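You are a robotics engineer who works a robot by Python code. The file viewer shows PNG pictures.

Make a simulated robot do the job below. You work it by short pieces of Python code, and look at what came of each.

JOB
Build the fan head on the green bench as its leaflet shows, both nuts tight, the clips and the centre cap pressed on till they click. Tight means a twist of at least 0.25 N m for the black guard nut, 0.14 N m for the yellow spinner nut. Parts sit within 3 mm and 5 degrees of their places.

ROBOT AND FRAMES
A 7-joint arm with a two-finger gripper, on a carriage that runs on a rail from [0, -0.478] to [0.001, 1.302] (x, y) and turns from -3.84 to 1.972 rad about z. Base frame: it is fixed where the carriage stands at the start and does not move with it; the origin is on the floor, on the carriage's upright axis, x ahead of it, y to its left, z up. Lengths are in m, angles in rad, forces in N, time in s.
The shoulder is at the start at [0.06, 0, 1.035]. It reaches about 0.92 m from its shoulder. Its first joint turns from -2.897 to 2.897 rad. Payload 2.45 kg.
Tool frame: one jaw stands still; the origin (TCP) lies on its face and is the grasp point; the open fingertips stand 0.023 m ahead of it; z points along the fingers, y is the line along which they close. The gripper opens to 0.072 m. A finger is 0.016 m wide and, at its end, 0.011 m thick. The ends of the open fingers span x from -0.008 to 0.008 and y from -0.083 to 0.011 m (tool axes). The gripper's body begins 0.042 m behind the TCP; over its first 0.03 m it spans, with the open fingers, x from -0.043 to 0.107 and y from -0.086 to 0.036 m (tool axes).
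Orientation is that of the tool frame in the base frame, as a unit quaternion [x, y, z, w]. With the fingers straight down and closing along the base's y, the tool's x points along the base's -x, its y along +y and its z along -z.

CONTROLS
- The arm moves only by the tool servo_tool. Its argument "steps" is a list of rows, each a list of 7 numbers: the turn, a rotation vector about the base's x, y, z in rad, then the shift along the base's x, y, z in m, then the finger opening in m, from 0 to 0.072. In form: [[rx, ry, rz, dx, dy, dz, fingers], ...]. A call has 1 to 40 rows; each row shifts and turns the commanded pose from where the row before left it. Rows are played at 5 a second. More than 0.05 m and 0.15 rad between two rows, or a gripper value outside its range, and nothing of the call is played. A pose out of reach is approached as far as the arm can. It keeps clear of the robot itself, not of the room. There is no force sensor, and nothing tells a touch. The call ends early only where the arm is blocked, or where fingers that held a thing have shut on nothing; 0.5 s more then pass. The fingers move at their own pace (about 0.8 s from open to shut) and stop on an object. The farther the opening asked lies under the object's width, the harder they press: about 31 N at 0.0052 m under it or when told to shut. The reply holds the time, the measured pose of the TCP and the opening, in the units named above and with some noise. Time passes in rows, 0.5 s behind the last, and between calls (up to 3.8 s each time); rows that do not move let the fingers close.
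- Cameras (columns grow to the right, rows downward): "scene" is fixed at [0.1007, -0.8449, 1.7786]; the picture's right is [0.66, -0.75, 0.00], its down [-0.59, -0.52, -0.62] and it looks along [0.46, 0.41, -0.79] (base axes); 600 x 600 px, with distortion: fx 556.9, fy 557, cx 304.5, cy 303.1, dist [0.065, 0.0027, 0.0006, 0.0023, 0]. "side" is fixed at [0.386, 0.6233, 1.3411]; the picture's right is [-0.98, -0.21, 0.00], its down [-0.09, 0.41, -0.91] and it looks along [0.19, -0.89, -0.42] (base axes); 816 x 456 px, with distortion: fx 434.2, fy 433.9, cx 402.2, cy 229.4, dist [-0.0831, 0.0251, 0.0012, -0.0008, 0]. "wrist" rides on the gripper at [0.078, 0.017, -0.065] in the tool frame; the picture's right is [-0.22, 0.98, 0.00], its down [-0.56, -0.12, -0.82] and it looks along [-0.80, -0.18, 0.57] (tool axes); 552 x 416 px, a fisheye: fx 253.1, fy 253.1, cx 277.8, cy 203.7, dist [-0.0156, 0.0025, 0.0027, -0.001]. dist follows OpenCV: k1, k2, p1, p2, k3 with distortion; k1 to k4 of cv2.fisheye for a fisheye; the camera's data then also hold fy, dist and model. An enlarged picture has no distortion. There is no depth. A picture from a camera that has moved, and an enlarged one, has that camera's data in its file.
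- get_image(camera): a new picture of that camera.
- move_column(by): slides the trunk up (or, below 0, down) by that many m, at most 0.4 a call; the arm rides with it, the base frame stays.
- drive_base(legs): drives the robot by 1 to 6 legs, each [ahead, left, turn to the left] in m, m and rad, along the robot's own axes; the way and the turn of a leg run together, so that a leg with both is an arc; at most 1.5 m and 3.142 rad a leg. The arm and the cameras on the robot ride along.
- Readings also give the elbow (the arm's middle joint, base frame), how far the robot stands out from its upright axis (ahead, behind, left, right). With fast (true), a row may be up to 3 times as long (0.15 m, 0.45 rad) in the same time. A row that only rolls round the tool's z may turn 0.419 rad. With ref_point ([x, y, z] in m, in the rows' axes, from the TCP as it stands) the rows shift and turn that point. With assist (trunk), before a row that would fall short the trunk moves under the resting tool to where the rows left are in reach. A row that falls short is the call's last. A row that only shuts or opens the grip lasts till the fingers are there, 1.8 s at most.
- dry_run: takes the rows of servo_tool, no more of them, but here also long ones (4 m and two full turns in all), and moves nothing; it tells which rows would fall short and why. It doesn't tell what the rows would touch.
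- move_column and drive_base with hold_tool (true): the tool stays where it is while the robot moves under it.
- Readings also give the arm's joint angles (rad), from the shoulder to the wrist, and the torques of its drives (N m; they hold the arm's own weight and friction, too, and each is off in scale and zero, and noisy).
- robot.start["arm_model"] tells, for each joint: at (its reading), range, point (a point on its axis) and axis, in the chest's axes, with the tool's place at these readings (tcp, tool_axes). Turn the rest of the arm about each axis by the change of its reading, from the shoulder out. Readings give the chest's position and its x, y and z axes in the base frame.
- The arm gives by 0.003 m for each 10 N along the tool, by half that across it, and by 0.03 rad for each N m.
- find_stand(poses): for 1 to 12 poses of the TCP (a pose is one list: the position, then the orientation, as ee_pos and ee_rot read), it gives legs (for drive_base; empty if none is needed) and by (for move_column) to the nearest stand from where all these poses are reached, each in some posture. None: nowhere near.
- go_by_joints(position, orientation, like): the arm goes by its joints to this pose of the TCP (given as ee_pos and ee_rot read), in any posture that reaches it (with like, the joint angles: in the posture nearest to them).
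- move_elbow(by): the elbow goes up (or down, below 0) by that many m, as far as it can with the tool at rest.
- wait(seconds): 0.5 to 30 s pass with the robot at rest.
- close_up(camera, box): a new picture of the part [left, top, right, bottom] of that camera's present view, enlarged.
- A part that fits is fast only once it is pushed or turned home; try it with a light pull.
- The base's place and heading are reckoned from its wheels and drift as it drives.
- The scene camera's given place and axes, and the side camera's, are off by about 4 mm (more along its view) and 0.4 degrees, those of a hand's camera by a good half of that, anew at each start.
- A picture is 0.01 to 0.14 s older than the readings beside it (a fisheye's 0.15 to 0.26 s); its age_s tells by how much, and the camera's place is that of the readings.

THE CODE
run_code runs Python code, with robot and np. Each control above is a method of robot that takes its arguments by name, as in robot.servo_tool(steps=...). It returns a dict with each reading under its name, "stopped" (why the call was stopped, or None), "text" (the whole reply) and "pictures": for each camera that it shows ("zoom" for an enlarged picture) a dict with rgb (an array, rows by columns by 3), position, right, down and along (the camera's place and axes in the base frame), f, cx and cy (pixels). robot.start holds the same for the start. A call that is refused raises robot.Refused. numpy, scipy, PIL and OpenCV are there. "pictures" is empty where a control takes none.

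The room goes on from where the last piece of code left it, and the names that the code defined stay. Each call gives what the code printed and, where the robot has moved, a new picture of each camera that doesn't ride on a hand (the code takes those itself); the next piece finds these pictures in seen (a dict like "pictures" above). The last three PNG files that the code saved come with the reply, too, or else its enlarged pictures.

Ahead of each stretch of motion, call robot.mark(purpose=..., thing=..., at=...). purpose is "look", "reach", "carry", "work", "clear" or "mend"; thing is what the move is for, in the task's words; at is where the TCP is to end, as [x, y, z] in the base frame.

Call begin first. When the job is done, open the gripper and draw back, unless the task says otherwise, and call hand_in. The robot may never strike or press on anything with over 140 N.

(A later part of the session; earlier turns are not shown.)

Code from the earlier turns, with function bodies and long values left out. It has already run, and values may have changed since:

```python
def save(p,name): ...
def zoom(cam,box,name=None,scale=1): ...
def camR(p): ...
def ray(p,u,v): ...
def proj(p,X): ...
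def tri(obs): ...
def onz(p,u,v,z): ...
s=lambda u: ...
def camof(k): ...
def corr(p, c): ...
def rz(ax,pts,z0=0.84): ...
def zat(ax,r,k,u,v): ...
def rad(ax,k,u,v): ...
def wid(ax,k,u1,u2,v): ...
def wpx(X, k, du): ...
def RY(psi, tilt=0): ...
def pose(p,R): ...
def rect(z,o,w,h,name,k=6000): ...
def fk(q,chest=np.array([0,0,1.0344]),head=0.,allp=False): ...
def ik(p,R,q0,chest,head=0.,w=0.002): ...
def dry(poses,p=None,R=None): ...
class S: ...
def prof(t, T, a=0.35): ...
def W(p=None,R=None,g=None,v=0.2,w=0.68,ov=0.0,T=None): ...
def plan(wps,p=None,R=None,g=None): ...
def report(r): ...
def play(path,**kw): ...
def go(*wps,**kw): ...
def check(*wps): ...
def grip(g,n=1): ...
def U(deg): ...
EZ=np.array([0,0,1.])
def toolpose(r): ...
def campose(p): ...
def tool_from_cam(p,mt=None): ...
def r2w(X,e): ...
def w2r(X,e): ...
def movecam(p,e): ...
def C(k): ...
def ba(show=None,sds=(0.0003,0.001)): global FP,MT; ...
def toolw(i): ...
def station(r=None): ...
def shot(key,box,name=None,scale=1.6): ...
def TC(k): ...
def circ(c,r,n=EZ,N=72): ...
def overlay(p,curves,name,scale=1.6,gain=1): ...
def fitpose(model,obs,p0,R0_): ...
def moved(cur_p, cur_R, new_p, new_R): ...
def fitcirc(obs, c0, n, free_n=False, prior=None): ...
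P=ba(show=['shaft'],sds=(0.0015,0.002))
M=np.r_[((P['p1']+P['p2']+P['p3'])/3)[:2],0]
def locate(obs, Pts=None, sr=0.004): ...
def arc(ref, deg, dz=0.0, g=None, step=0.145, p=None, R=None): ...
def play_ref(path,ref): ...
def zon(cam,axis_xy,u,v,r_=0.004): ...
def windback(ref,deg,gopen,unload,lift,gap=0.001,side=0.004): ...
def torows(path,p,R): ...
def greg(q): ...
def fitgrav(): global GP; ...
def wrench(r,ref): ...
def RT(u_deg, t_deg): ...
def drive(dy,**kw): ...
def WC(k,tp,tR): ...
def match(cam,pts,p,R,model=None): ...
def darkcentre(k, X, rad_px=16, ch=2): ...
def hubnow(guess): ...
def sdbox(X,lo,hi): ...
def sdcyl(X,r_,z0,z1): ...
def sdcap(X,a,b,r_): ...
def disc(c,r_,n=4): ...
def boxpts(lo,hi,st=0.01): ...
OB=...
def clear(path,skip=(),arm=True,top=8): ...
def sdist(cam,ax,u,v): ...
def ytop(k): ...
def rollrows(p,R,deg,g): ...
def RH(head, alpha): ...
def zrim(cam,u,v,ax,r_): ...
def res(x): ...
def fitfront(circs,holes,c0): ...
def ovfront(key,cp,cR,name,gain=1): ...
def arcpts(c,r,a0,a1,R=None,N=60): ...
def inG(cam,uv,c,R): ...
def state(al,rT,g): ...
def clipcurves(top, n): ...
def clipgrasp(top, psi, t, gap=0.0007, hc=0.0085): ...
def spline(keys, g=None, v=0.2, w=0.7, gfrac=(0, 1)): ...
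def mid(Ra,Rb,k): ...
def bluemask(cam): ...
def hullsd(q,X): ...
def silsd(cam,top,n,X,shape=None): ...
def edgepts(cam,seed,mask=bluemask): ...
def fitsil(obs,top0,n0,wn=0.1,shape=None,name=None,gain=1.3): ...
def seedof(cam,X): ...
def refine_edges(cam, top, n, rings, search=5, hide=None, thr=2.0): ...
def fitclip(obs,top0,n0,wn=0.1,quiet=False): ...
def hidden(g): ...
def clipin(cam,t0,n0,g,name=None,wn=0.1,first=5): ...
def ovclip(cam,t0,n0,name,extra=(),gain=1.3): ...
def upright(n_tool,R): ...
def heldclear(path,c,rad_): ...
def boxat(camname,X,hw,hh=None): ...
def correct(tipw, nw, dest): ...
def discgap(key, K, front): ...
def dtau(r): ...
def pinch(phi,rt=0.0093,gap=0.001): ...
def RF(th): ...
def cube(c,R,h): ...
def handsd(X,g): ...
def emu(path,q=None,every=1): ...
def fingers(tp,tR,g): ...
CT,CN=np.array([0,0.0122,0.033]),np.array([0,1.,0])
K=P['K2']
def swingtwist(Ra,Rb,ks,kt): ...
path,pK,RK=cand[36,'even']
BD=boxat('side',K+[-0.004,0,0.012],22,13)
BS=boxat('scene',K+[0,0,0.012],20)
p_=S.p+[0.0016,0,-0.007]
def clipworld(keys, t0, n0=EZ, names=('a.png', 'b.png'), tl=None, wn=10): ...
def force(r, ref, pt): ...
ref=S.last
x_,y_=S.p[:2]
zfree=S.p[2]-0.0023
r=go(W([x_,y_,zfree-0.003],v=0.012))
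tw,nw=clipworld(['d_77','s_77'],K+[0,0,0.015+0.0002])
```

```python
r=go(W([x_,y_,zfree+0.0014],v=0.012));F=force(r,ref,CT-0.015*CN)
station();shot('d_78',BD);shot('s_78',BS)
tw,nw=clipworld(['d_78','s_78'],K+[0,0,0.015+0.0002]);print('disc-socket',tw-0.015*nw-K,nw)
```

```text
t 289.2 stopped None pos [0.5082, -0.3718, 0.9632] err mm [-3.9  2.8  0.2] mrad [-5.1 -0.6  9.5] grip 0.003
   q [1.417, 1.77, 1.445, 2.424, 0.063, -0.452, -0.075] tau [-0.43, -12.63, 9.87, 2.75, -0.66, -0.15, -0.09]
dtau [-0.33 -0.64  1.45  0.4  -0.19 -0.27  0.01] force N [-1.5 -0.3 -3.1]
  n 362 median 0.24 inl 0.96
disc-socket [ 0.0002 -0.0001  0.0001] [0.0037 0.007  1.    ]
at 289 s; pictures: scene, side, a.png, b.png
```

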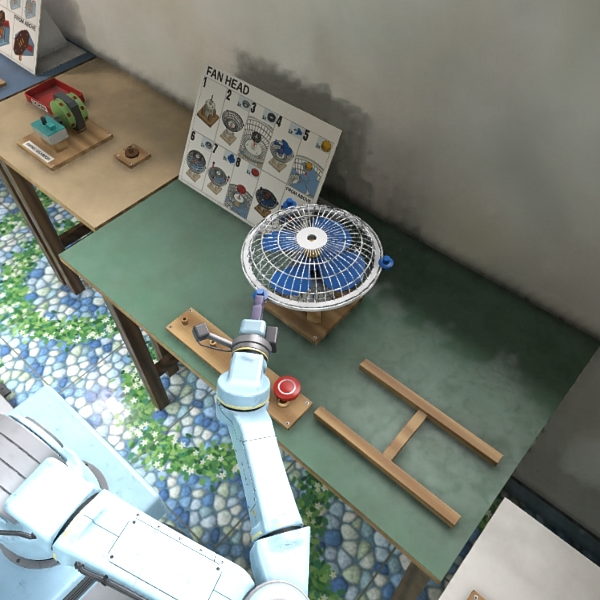

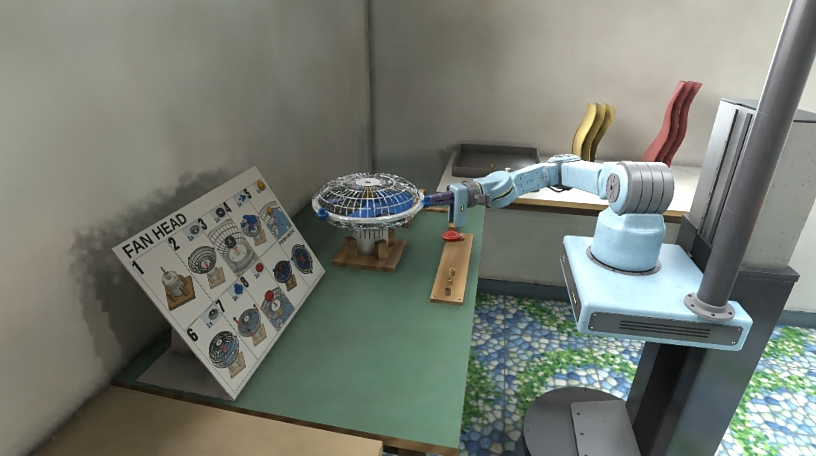

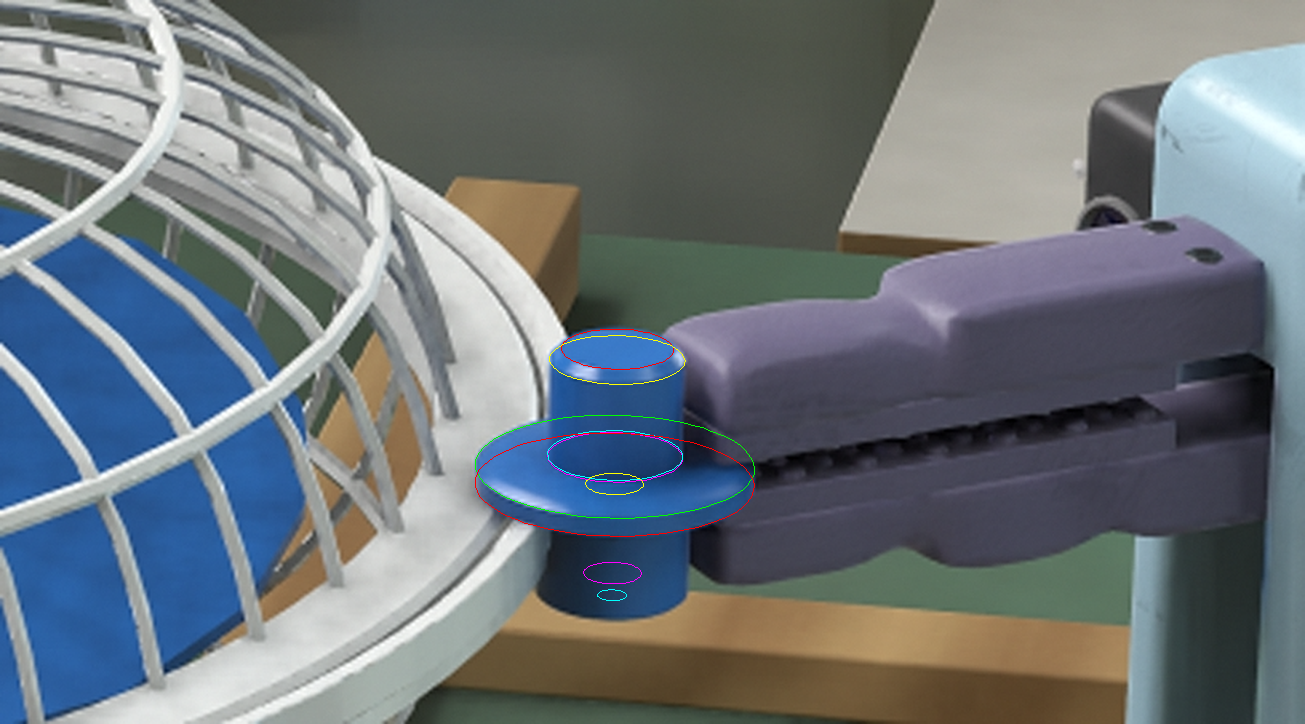

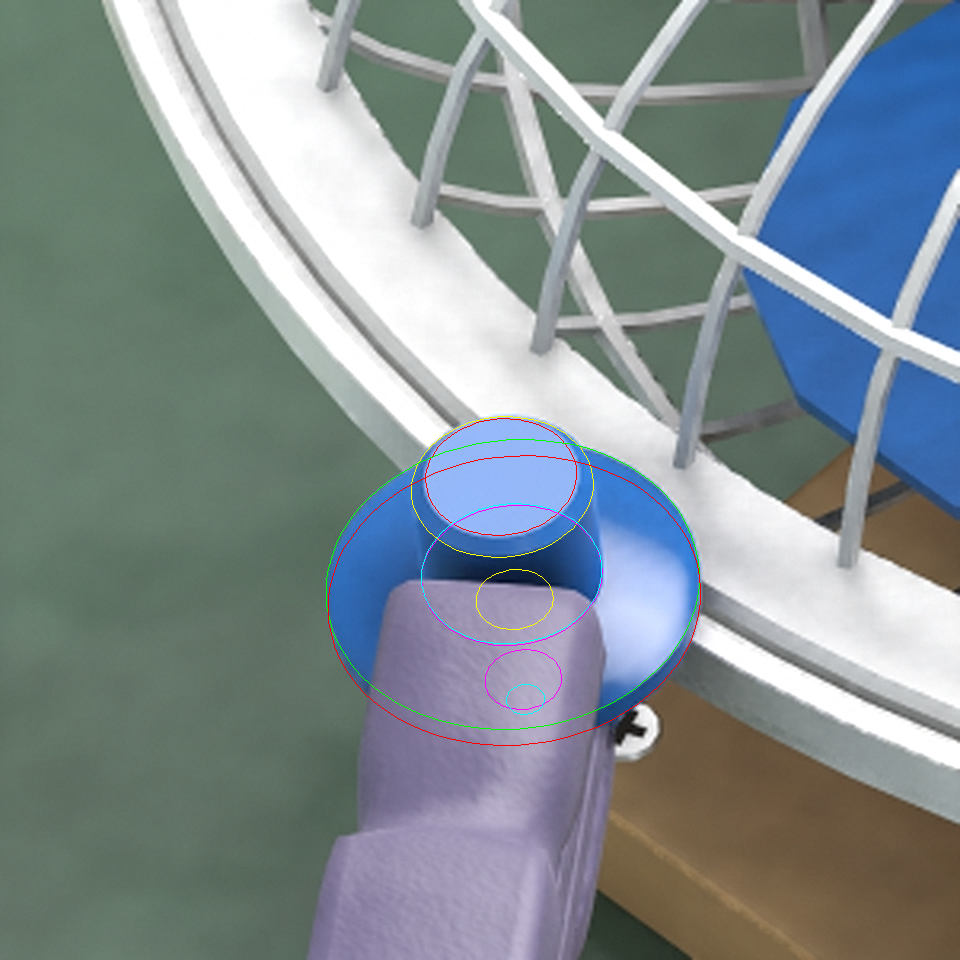

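```python
L_={x['time']:x for x in S.log};pt=np.array([0,-0.0065,0.029])
for a_,b_ in ((245.5,242.0),(247.0,242.0),(247.7,242.0),(250.4,249.9),(251.0,249.9),(254.9,249.9),(268.9,267.7),(270.1,267.7),(271.6,267.7),(272.7,267.7)): print(a_,end=' ');force(L_[a_],L_[b_],pt)
r=play([(S.p+[0,0,0.0005],S.R,S.g)]);F=force(r,ref,CT-0.015*CN)
station();shot('d_79',BD);shot('s_79',BS)
tw,nw=clipworld(['d_79','s_79'],K+[0,0,0.015+0.0002],names=('a.png',));print('disc-socket',tw-0.015*nw-K,nw)
```

```text
245.5 dtau [-1.06  9.74 -0.99  7.38 -0.13 -0.38  0.08] force N [-1.8 -0.9 15.7]
247.0 dtau [-1.14 -3.82  0.24 -3.02  0.21 -0.38  0.02] force N [-2.3 -1.5 -5.4]
247.7 dtau [-0.72 -0.28 -0.4   0.03  0.01  0.03 -0.07] force N [ 0.2 -0.3 -0.3]
250.4 dtau [ 0.    0.39 -0.33  1.05  0.02  0.15  0.06] force N [1.2 0.3 0.7]
251.0 dtau [ 1.4   0.73 -0.73 -0.06 -0.27 -0.48  0.  ] force N [-2.4  1.3  1.3]
254.9 dtau [ 1.51 -2.25 -0.06 -2.77 -0.12 -0.43  0.  ] force N [-2.6  0.9 -3.5]
268.9 dtau [ 1.9   1.02 -0.58  2.1  -0.31  0.43  0.07] force N [4.2 1.2 1.3]
270.1 dtau [ 0.14 12.03 -1.73  8.95 -0.78  0.5   0.1 ] force N [ 2.9  0.5 17.9]
271.6 dtau [ 1.69 -2.86 -0.17 -2.34 -0.01 -0.18  0.03] force N [-0.1  1.6 -4.5]
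272.7 dtau [-0.45 -0.27 -0.04 -0.14 -0.02 -0.02 -0.06] force N [-0.2 -0.2 -0.3]
t 289.5 stopped None pos [0.5093, -0.3722, 0.9638] err mm [-2.8  2.4  0.3] mrad [-4.4  3.8  7.6] grip 0.003
   q [1.417, 1.766, 1.445, 2.424, 0.065, -0.452, -0.073] tau [-0.82, -12.87, 11.96, 3.32, -1.1, -0.19, -0.13]
dtau [-0.72 -0.88  3.54  0.97 -0.63 -0.31 -0.03] force N [-2.7 -1.  -7.8]
  n 360 median 0.23 inl 0.96
disc-socket [ 0.0002 -0.0001  0.0001] [0.0039 0.0075 1.    ]
at 290 s; pictures: scene, side, a.png
```

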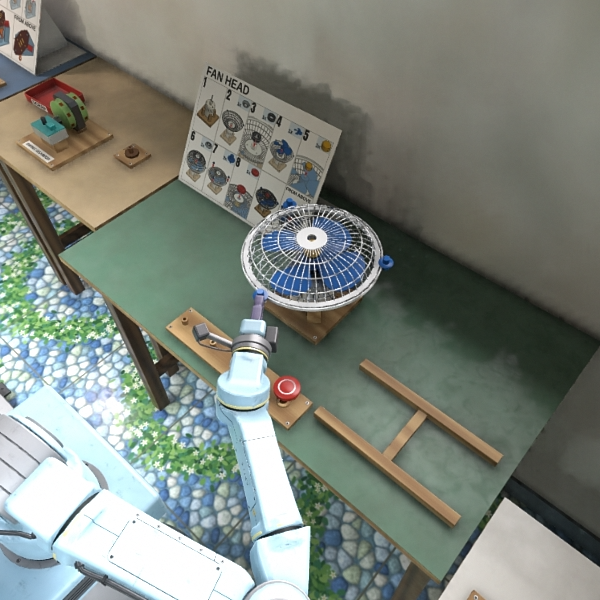

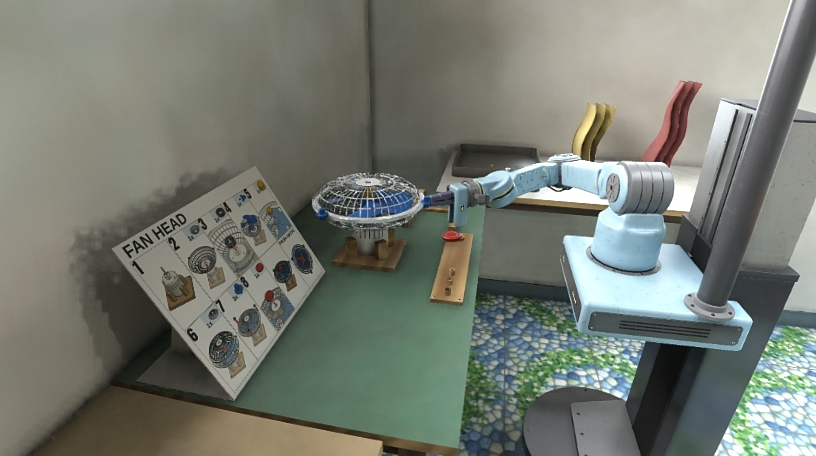

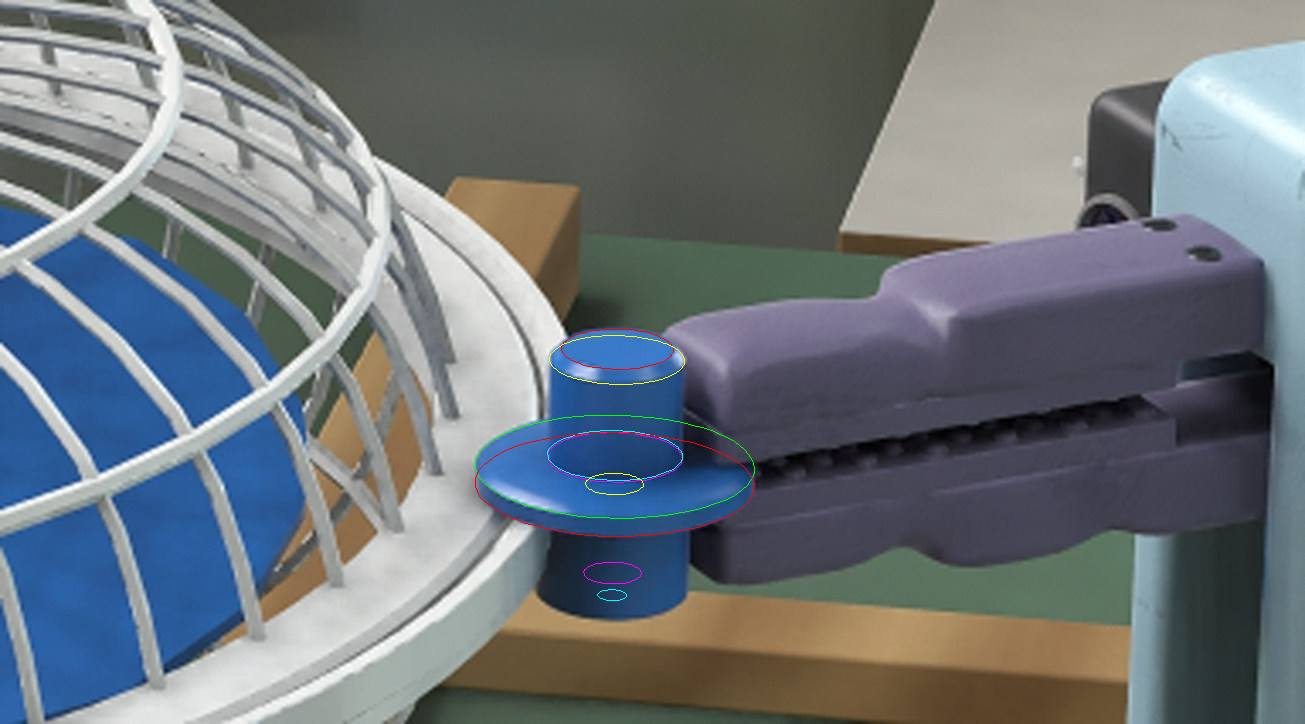

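```python
K2seat=(tw.copy(),nw.copy());BD2,BS2=BD,BS
OB['clip2']=np.concatenate([circ(K+[0,0,0.015],0.007,N=16),circ(K+[0,0,0.003],0.0145,N=24)])
sv=(S.p.copy(),S.R,S.g)
p1=np.array([x_,y_,zfree+0.0009]);p2=p1+[0,0,0.003]-S.R.apply([0,0,0.002])
pre=[(p1,S.R,0.0),(p1,S.R,0.014),(p2,S.R,0.018)]
p3,R3=clipgrasp(P['K3']+[0.001,0,0.0153],30,13,gap=0.0018);h3=p3-np.array([-0.0035,0.0042,0.003])+[0,0,0.019]
S.p,S.g=p2,0.018
keys=[(p2-S.R.apply([0,0,0.022])+[0,0,0.003],S.R),(M+0.205*U(200)+[0,0,1.005],mid(S.R,R3,0.2)),(M+0.19*U(232)+[0,0,1.035],mid(S.R,R3,0.55)),(M+0.175*U(268)+[0,0,1.042],mid(S.R,R3,0.87)),(h3+[0,-0.002,0.018],R3),(h3,R3)]
path=spline(keys,g=0.021)
S.p,S.R,S.g=sv
txt=robot.dry_run(steps=torows(pre+path,S.p,S.R))['text'];print(len(path),txt);clear(path[2:]);assert txt.startswith('every row')
robot.mark(purpose='clear',thing='third clip',at=list(keys[0][0]))
r=play(pre);force(r,ref,CT-0.015*CN)
station();shot('d_80',BD);shot('s_80',BS)
tw,nw=clipworld(['d_80','s_80'],K+[0,0,0.015+0.0002]);print('disc-socket',tw-0.015*nw-K,nw)
```

```text
19 every row is in reach
clearances mm: [(('clip3', 'F'), 7, 16), (('front', 'F'), 7, 16), (('clip3', 'M'), 10, 16), (('rim', 'F'), 21, 16), (('sock', 'F'), 22, 16), (('sock', 'M'), 23, 16), (('blade', 'F'), 23, 16), (('rim', 'M'), 29, 16)] q end [ 0.55  1.05  0.83  0.97 -1.01  1.38 -0.81]
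t 290.9 stopped None pos [0.5075, -0.3728, 0.967] err mm [-2.9  3.   1.5] mrad [-5.7 -1.9  8.2] grip 0.0182
   q [1.421, 1.763, 1.45, 2.428, 0.065, -0.452, -0.072] tau [-0.35, -12.35, 8.6, 2.28, -0.49, 0.02, -0.06]
dtau [-0.25 -0.36  0.18 -0.07 -0.02 -0.1   0.04] force N [-1.  -0.3 -0.4]
  n 371 median 0.24 inl 0.95
disc-socket [-0.0001 -0.0003  0.0013] [0.0022 0.0031 1.    ]
at 291 s; pictures: scene, side, a.png, b.png
```

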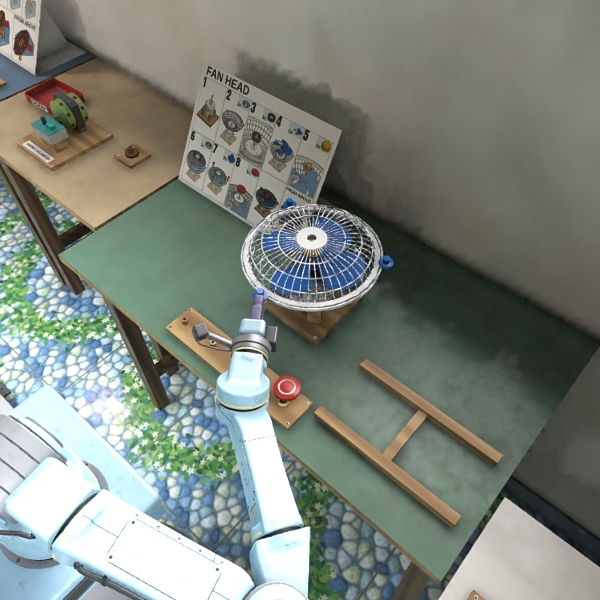

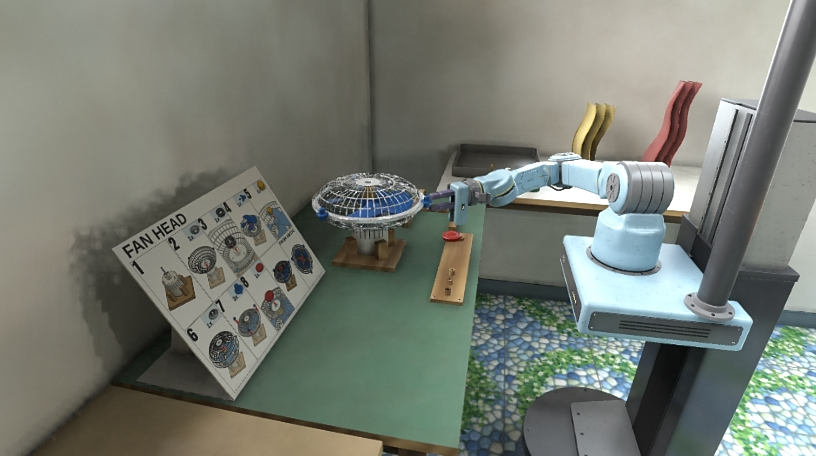

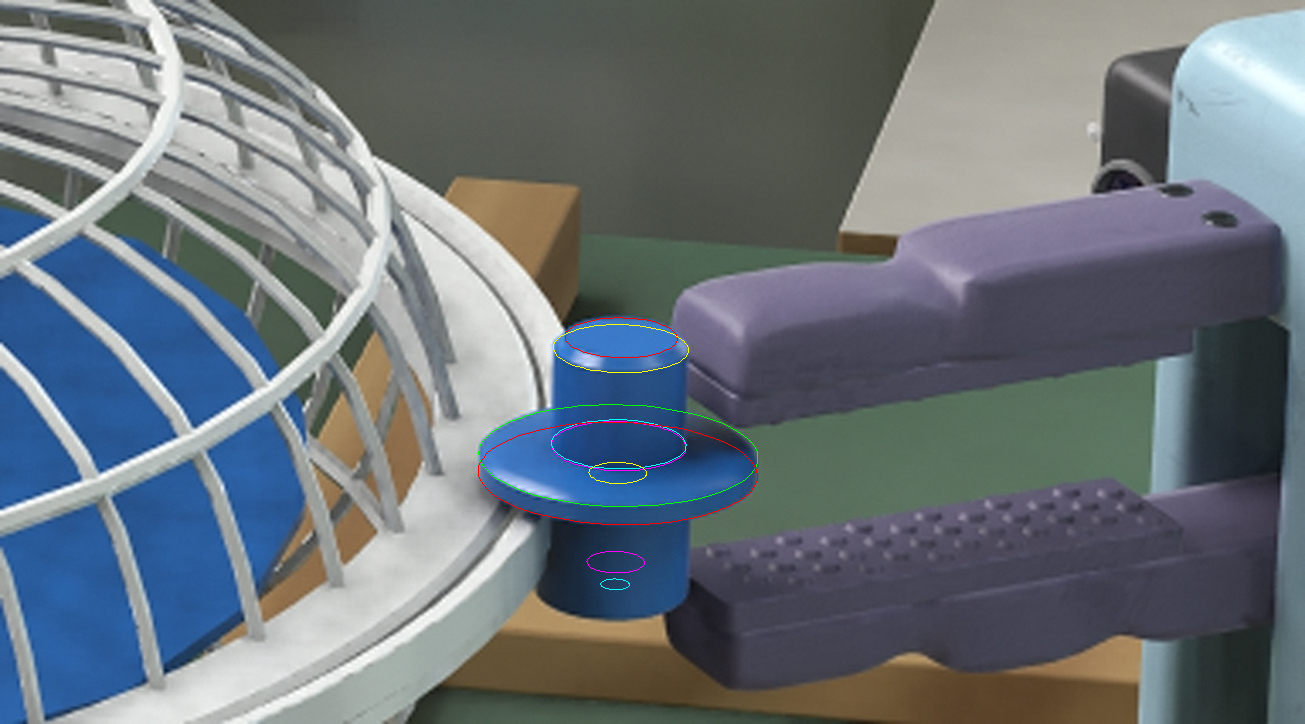

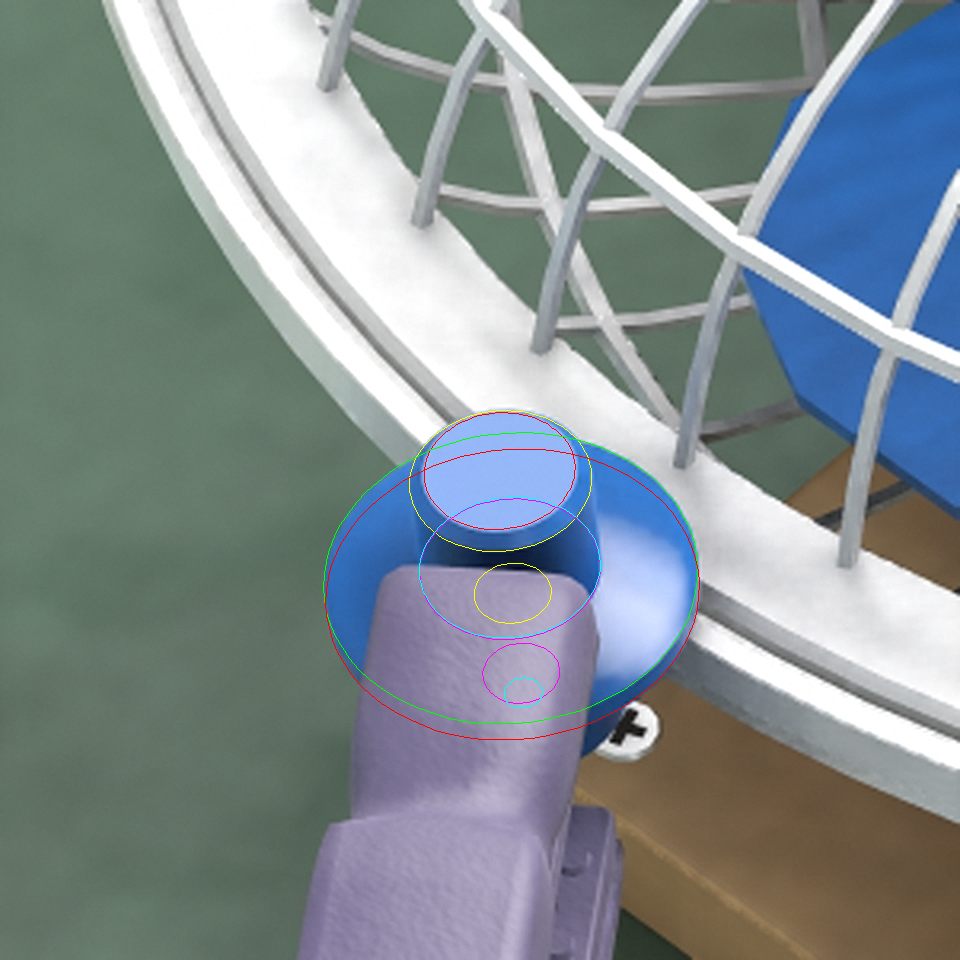

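```python
robot.mark(purpose='work',thing='third clip',at=list(pK))
r=go(W([x_,y_,zfree+0.0025],v=0.01),W([x_,y_,zfree-0.003],v=0.012,ov=0.1));F=force(r,ref,CT-0.015*CN)
station();shot('d_81',BD);shot('s_81',BS)
tw,nw=clipworld(['d_81','s_81'],K+[0,0,0.015+0.0005]);print('disc-socket',tw-0.015*nw-K,nw)
```

```text
t 292.4 stopped None pos [0.5087, -0.3713, 0.9638] err mm [-3.4  3.3  5.2] mrad [-3.2 -9.5  8.2] grip 0.0182
   q [1.419, 1.78, 1.443, 2.424, 0.051, -0.45, -0.079] tau [0.59, -11.29, 3.85, 1.6, 0.24, 0.06, -0.1]
dtau [ 0.69  0.7  -4.57 -0.75  0.71 -0.06  0.  ] force N [2.7 1.4 9.6]
  n 367 median 0.28 inl 0.93
disc-socket [ 0.0001 -0.0002  0.0001] [-0.0284 -0.0143  0.9995]
at 292 s; pictures: scene, side, a.png, b.png
```

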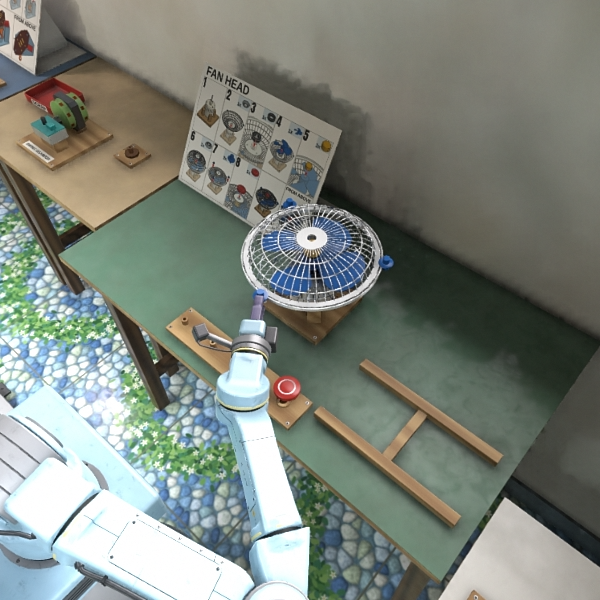

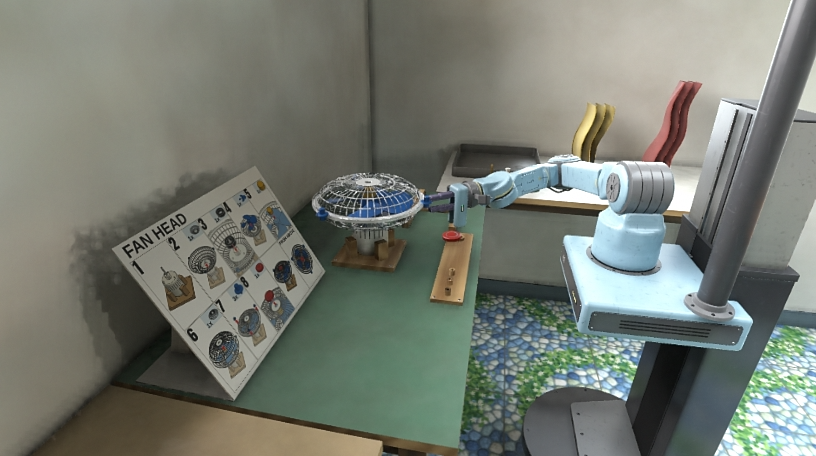

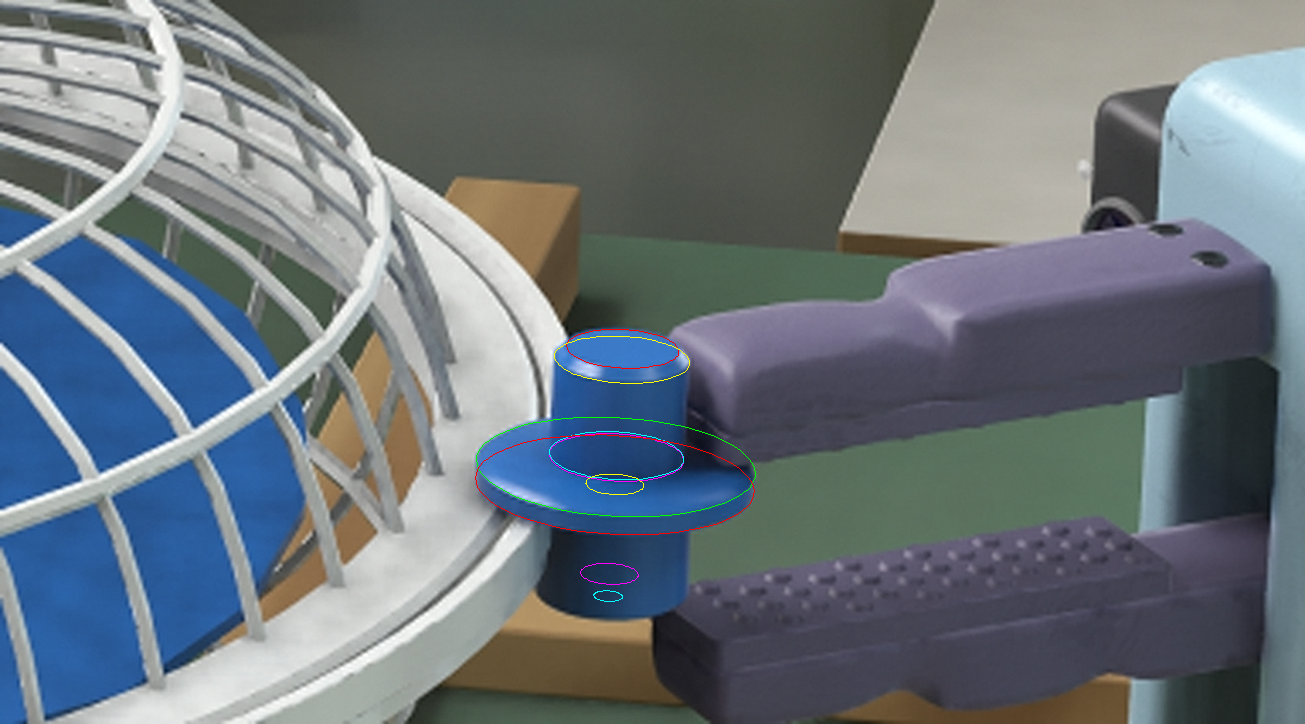

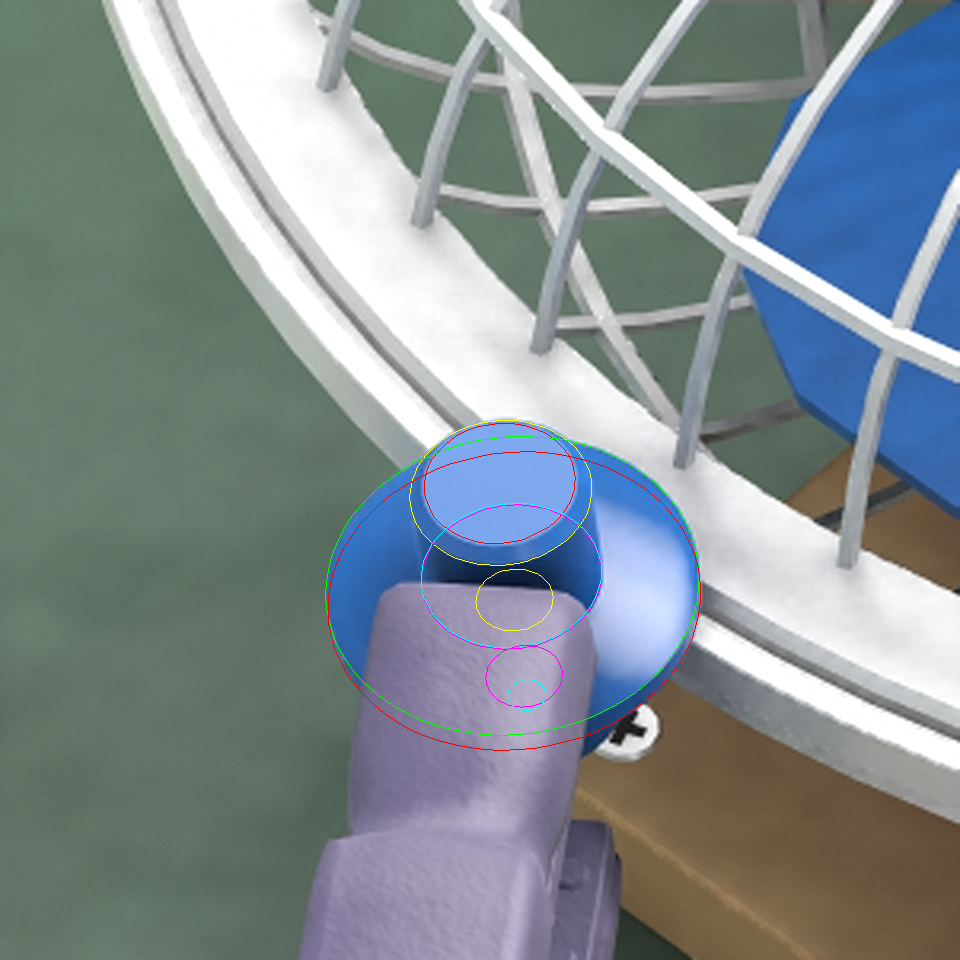

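```python
p2=np.array([x_,y_,zfree+0.004])
robot.mark(purpose='clear',thing='third clip',at=list(p2-S.R.apply([0,0,0.012])))
r=go(W(p2,v=0.02),W(p2-S.R.apply([0,0,0.012]),v=0.04,ov=0.1));F=force(r,ref,CT-0.015*CN)
station();shot('d_82',BD);shot('s_82',BS)
tw,nw=clipworld(['d_82','s_82'],K+[0,0,0.015+0.0005]);print('disc-socket',tw-0.015*nw-K,nw)
```

```text
t 293.9 stopped None pos [0.5009, -0.3774, 0.968] err mm [-1.5  4.2  2.4] mrad [-5.7 -5.   7.6] grip 0.0182
   q [1.45, 1.759, 1.445, 2.443, 0.058, -0.436, -0.073] tau [0.22, -12.05, 8.67, 2.1, -0.52, 0.12, -0.12]
dtau [ 0.32 -0.06  0.25 -0.25 -0.05  0.   -0.02] force N [ 0.2  0.6 -0.4]
  n 359 median 0.24 inl 0.97
disc-socket [ 0.0001 -0.0002  0.0001] [0.003  0.0027 1.    ]
at 294 s; pictures: scene, side, a.png, b.png
```

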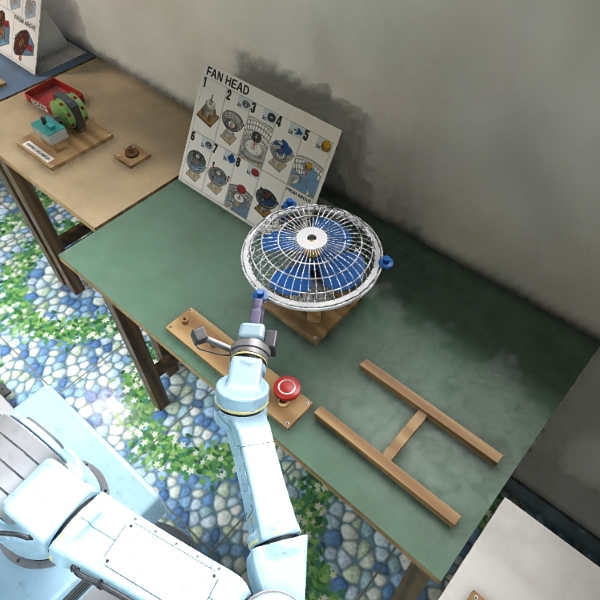

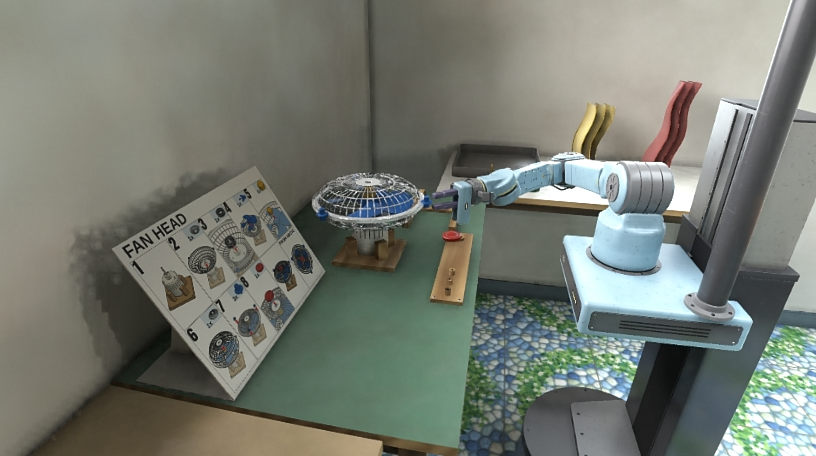

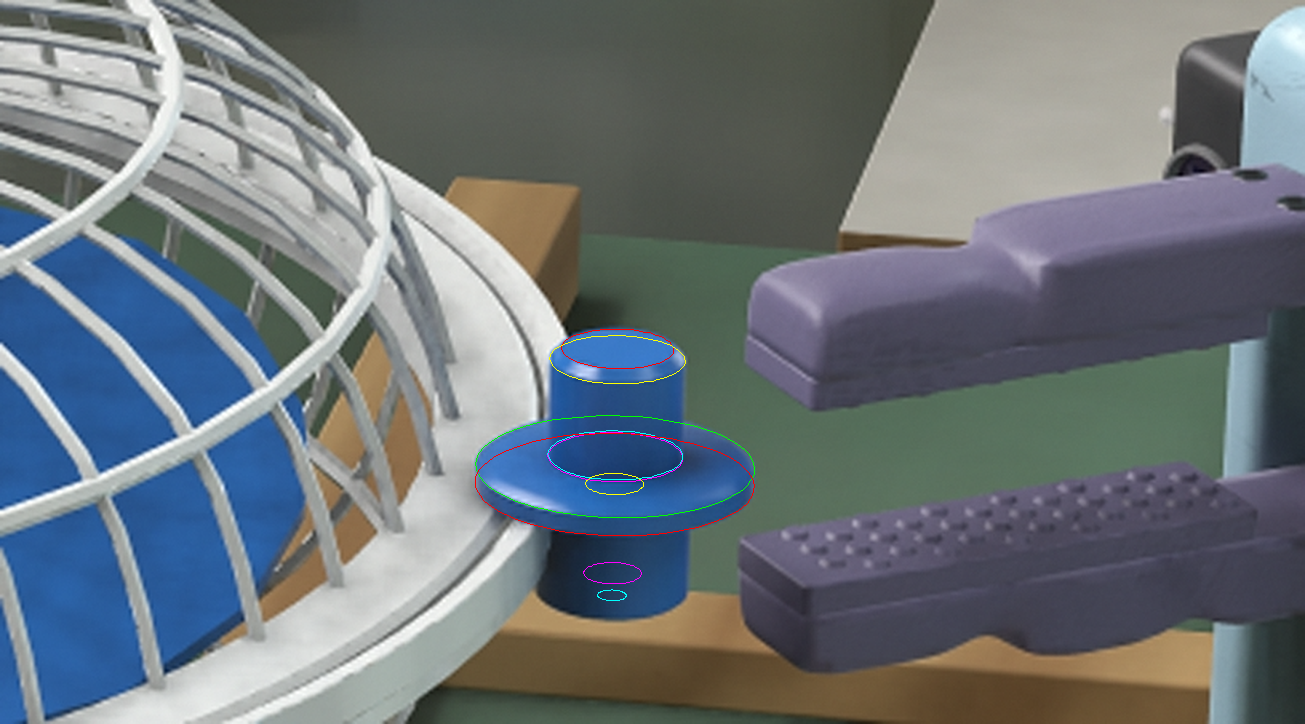

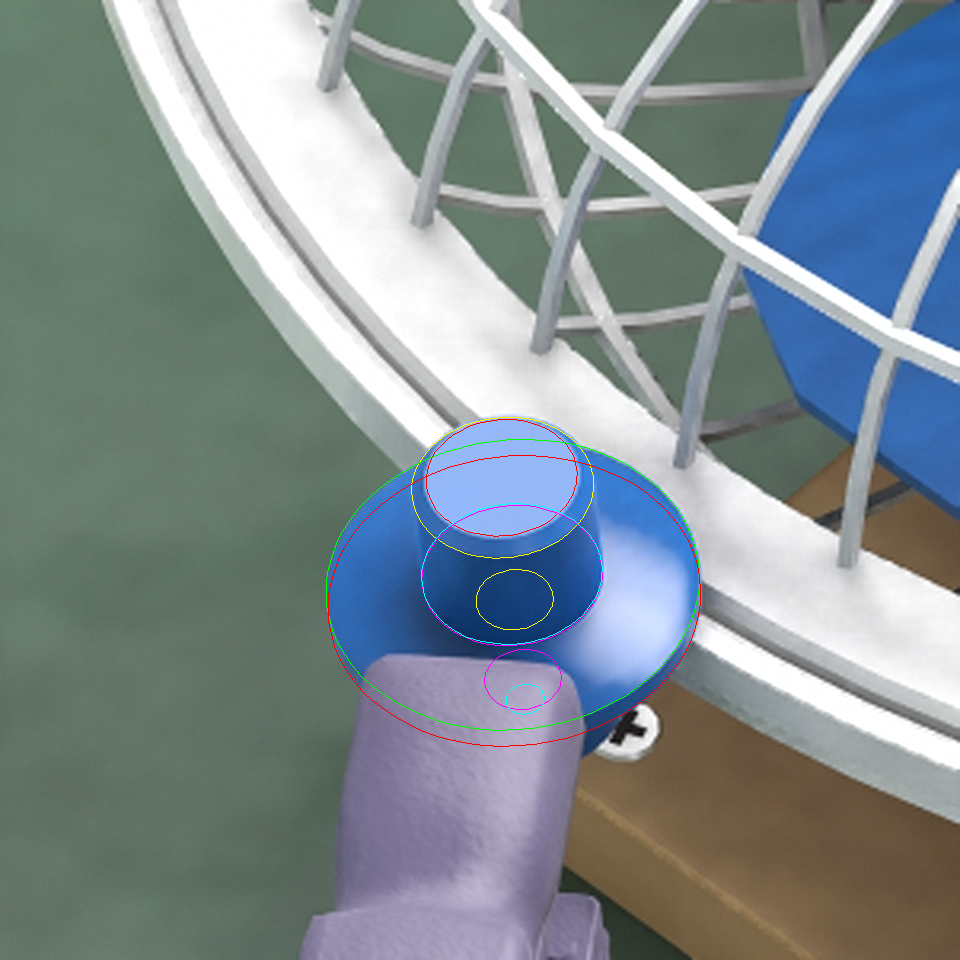

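```python
K=P['K3'];R3=RY(30,-7);FT=np.array([0.0045,0.0045,0.0236]);p3=K+[0,0,0.0153]-R3.apply(FT);h3=p3-np.array([-0.0035,0.0042,0.002])+[0,0,0.009]
keys=[(S.p-S.R.apply([0,0,0.01])+[0,-0.004,0.004],S.R),(M+0.205*U(203)+[0,0,1.003],mid(S.R,R3,0.2)),(M+0.19*U(233)+[0,0,1.03],mid(S.R,R3,0.55)),(M+0.175*U(268)+[0,0,1.035],mid(S.R,R3,0.87)),(h3+[-0.002,-0.003,0.012],R3),(h3,R3)]
path=spline(keys,g=0.03)
txt=robot.dry_run(steps=torows(path,S.p,S.R))['text'];print(len(path),txt);clear(path[1:]);assert txt.startswith('every row')
robot.mark(purpose='mend',thing='second clip',at=list(p3))
r=play(path)
station();BD=boxat('side',K+[0,0,0.012],18,11);BS=boxat('scene',K+[0,0,0.012],16)
shot('w_83',[200,70,340,190]);shot('d_83',BD,'b.png');shot('s_83',BS,'c.png');cw=TC('w_83');tp,tR=toolpose(S.last)
exp=tR.inv().apply(K+[0,0,0.0165]-tp);nz=tR.inv().apply(EZ);ovclip(cw,exp,nz,'a.png')
```

```text
19 every row is in reach
clearances mm: [(('clip3', 'F'), 7, 17), (('front', 'F'), 19, 17), (('rim', 'F'), 22, 17), (('sock', 'F'), 22, 17), (('clip2', 'M'), 24, 0), (('clip2', 'F'), 26, 0), (('rim', 'M'), 27, 0), (('clip3', 'M'), 29, 17)] q end [ 0.44  1.12  0.76  0.72 -1.1   1.62 -0.98]
t 298.0 stopped None pos [0.7541, -0.4836, 1.0087] err mm [-4.8  1.8  3.9] mrad [-5.8  6.6  5.1] grip 0.0298
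   q [0.436, 1.094, 0.707, 0.744, -1.044, 1.611, -0.988] tau [0.42, -21.29, 3.72, -6.98, -0.03, -0.37, -0.06]
at 298 s; pictures: scene, side, b.png, c.png, a.png
```

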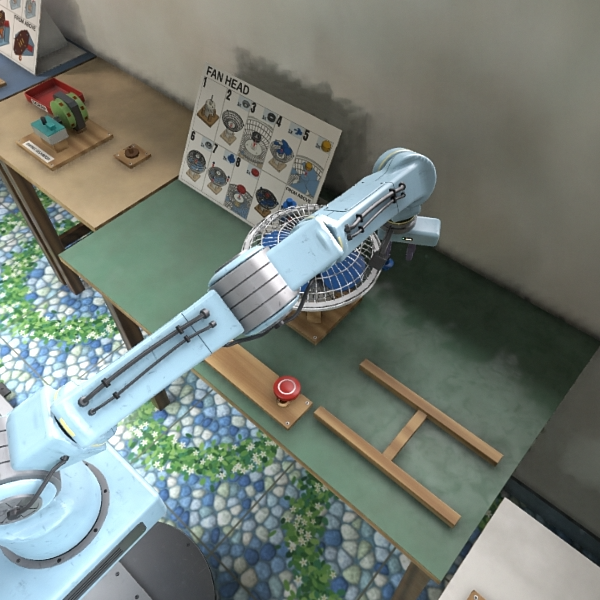

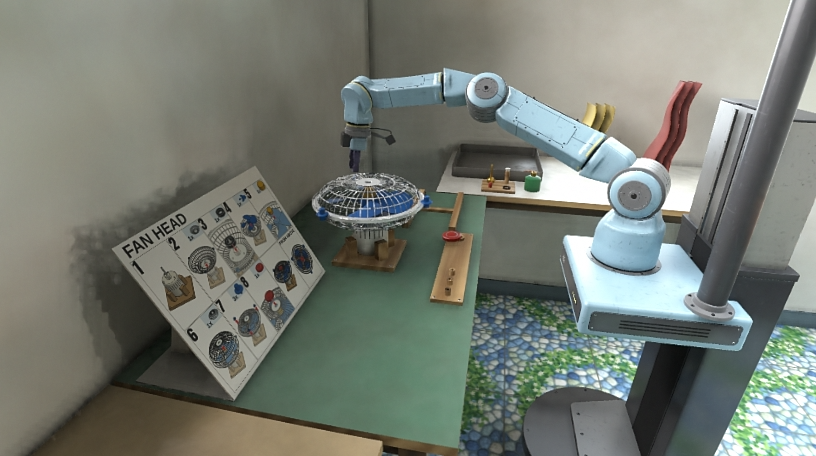

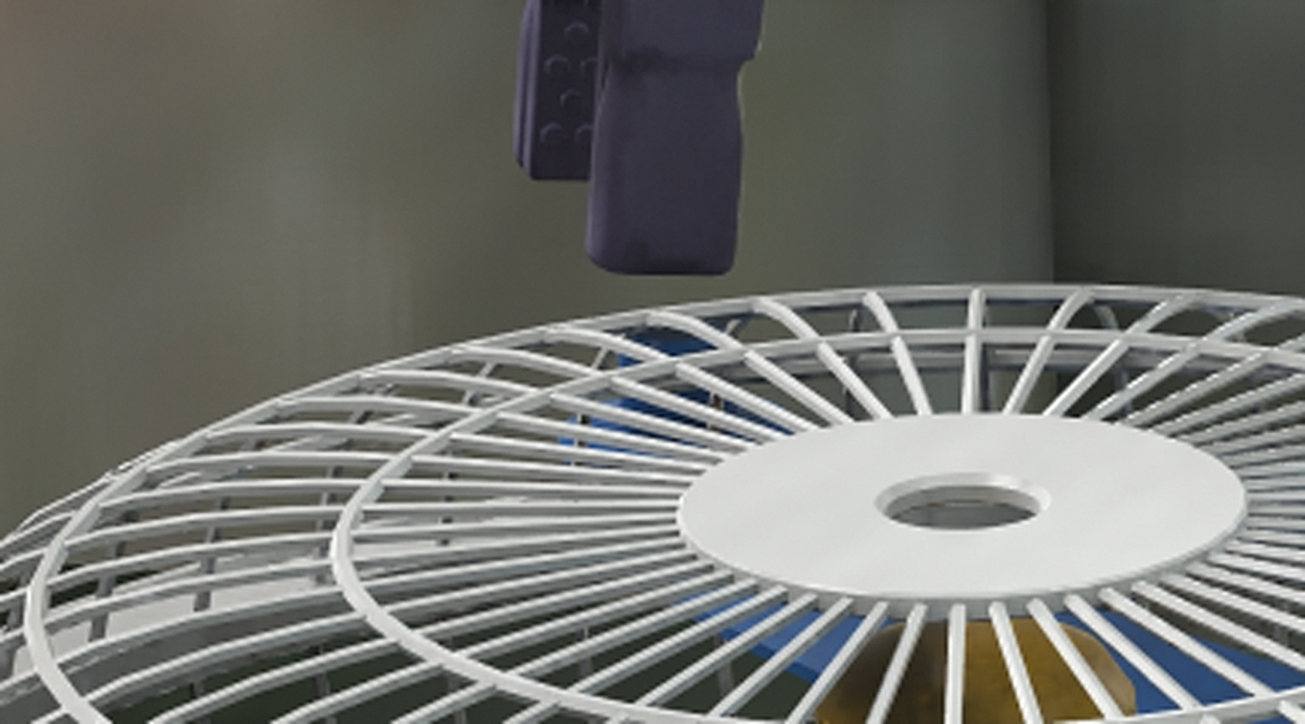

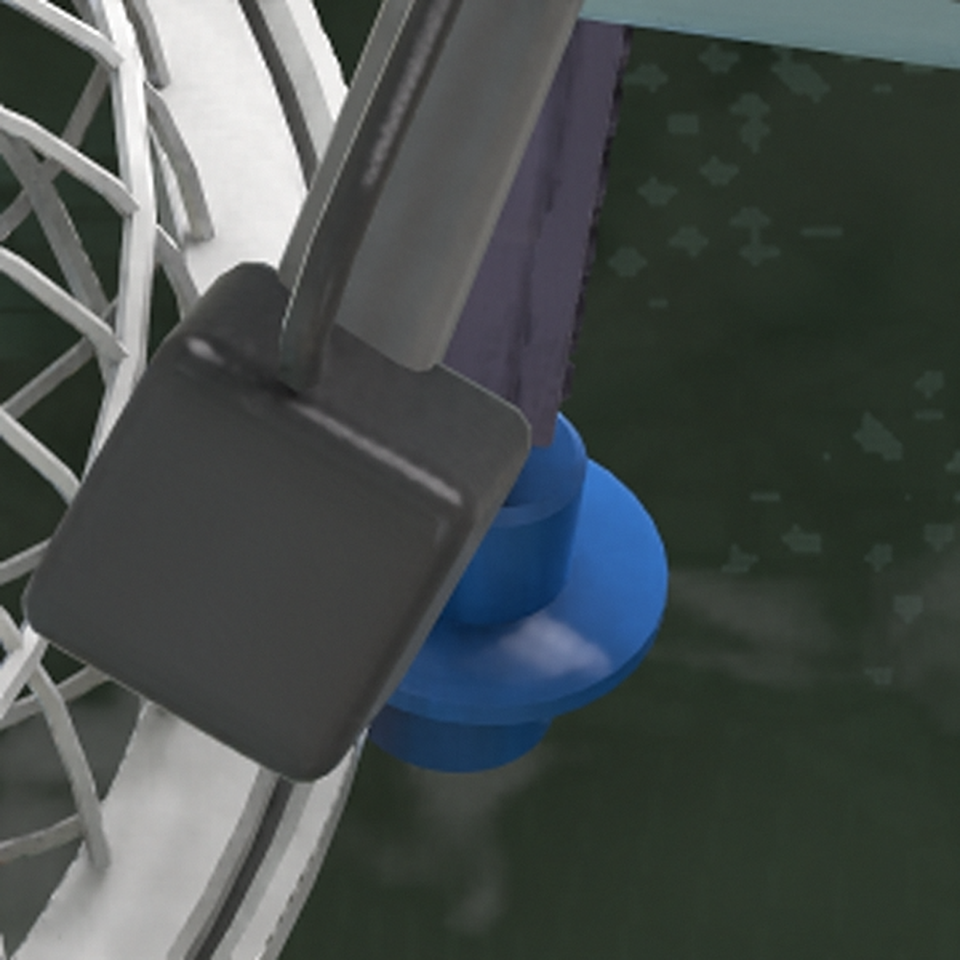

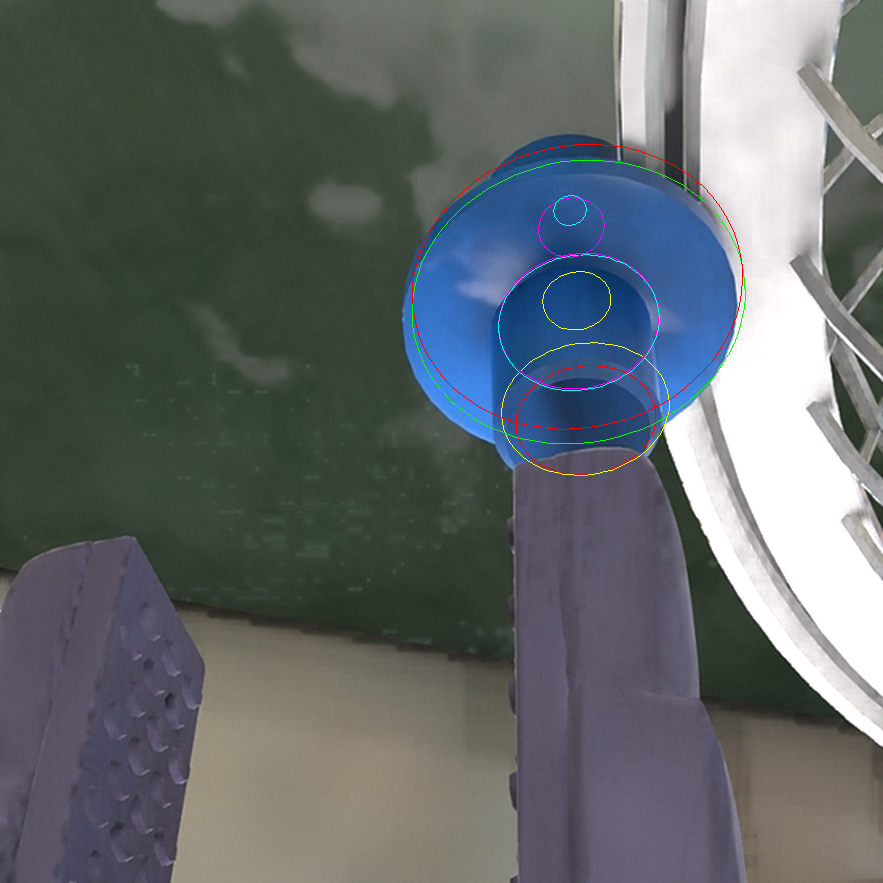

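```python
t0,n0=fitclip([(cw,0,0.0058,[(578,379),(508,440),(648,420)]),(cw,0.015,0.0145,[(575,157),(404,305)]),(cw,0.013,0.0145,[(575,174),(403,325),(738,305),(450,418)])],exp,nz,wn=30)
t_,n_=clipin(cw,t0,n0,0.03,wn=10);print(exp,t_,n_);dv=tR.apply(t_-FT);print('to contact',dv)
assert np.linalg.norm(dv[:2])<0.004 and -0.013<dv[2]<-0.005
ref=S.last;pc=S.p+dv+[0,0,0.0004]
robot.mark(purpose='mend',thing='second clip',at=list(p3))
r=go(W(pc+[0,0,0.002],v=0.02),W(pc-[0,0,0.0085],v=0.02,ov=0.3));F=force(r,ref,FT)
station();shot('s_84',BS);ovclip(C('s_84'),K+[0,0,0.0152],EZ,'a.png');shot('w_84',[200,70,340,190],'b.png')
```

```text
n 9 median 0.08 inl 1.0
  n 142 median 0.24 inl 0.89
[0.003  0.006  0.0335] [0.0028 0.0053 0.0324] [-0.1106  0.0114 -0.9938]
to contact [ 0.0019  0.002  -0.0085]
t 299.7 stopped None pos [0.7578, -0.4821, 0.9998] err mm [-3.1  1.2 11.6] mrad [-3.5 -1.   1.1] grip 0.0298
   q [0.429, 1.108, 0.703, 0.742, -1.038, 1.588, -0.972] tau [-1.18, -12.2, 1.42, -1.02, -0.01, -0.08, -0.05]
dtau [-1.6   9.09 -2.3   5.96  0.02  0.29  0.01] force N [ 1.2 -1.8 14.2]
at 300 s; pictures: scene, side, a.png, b.png
```

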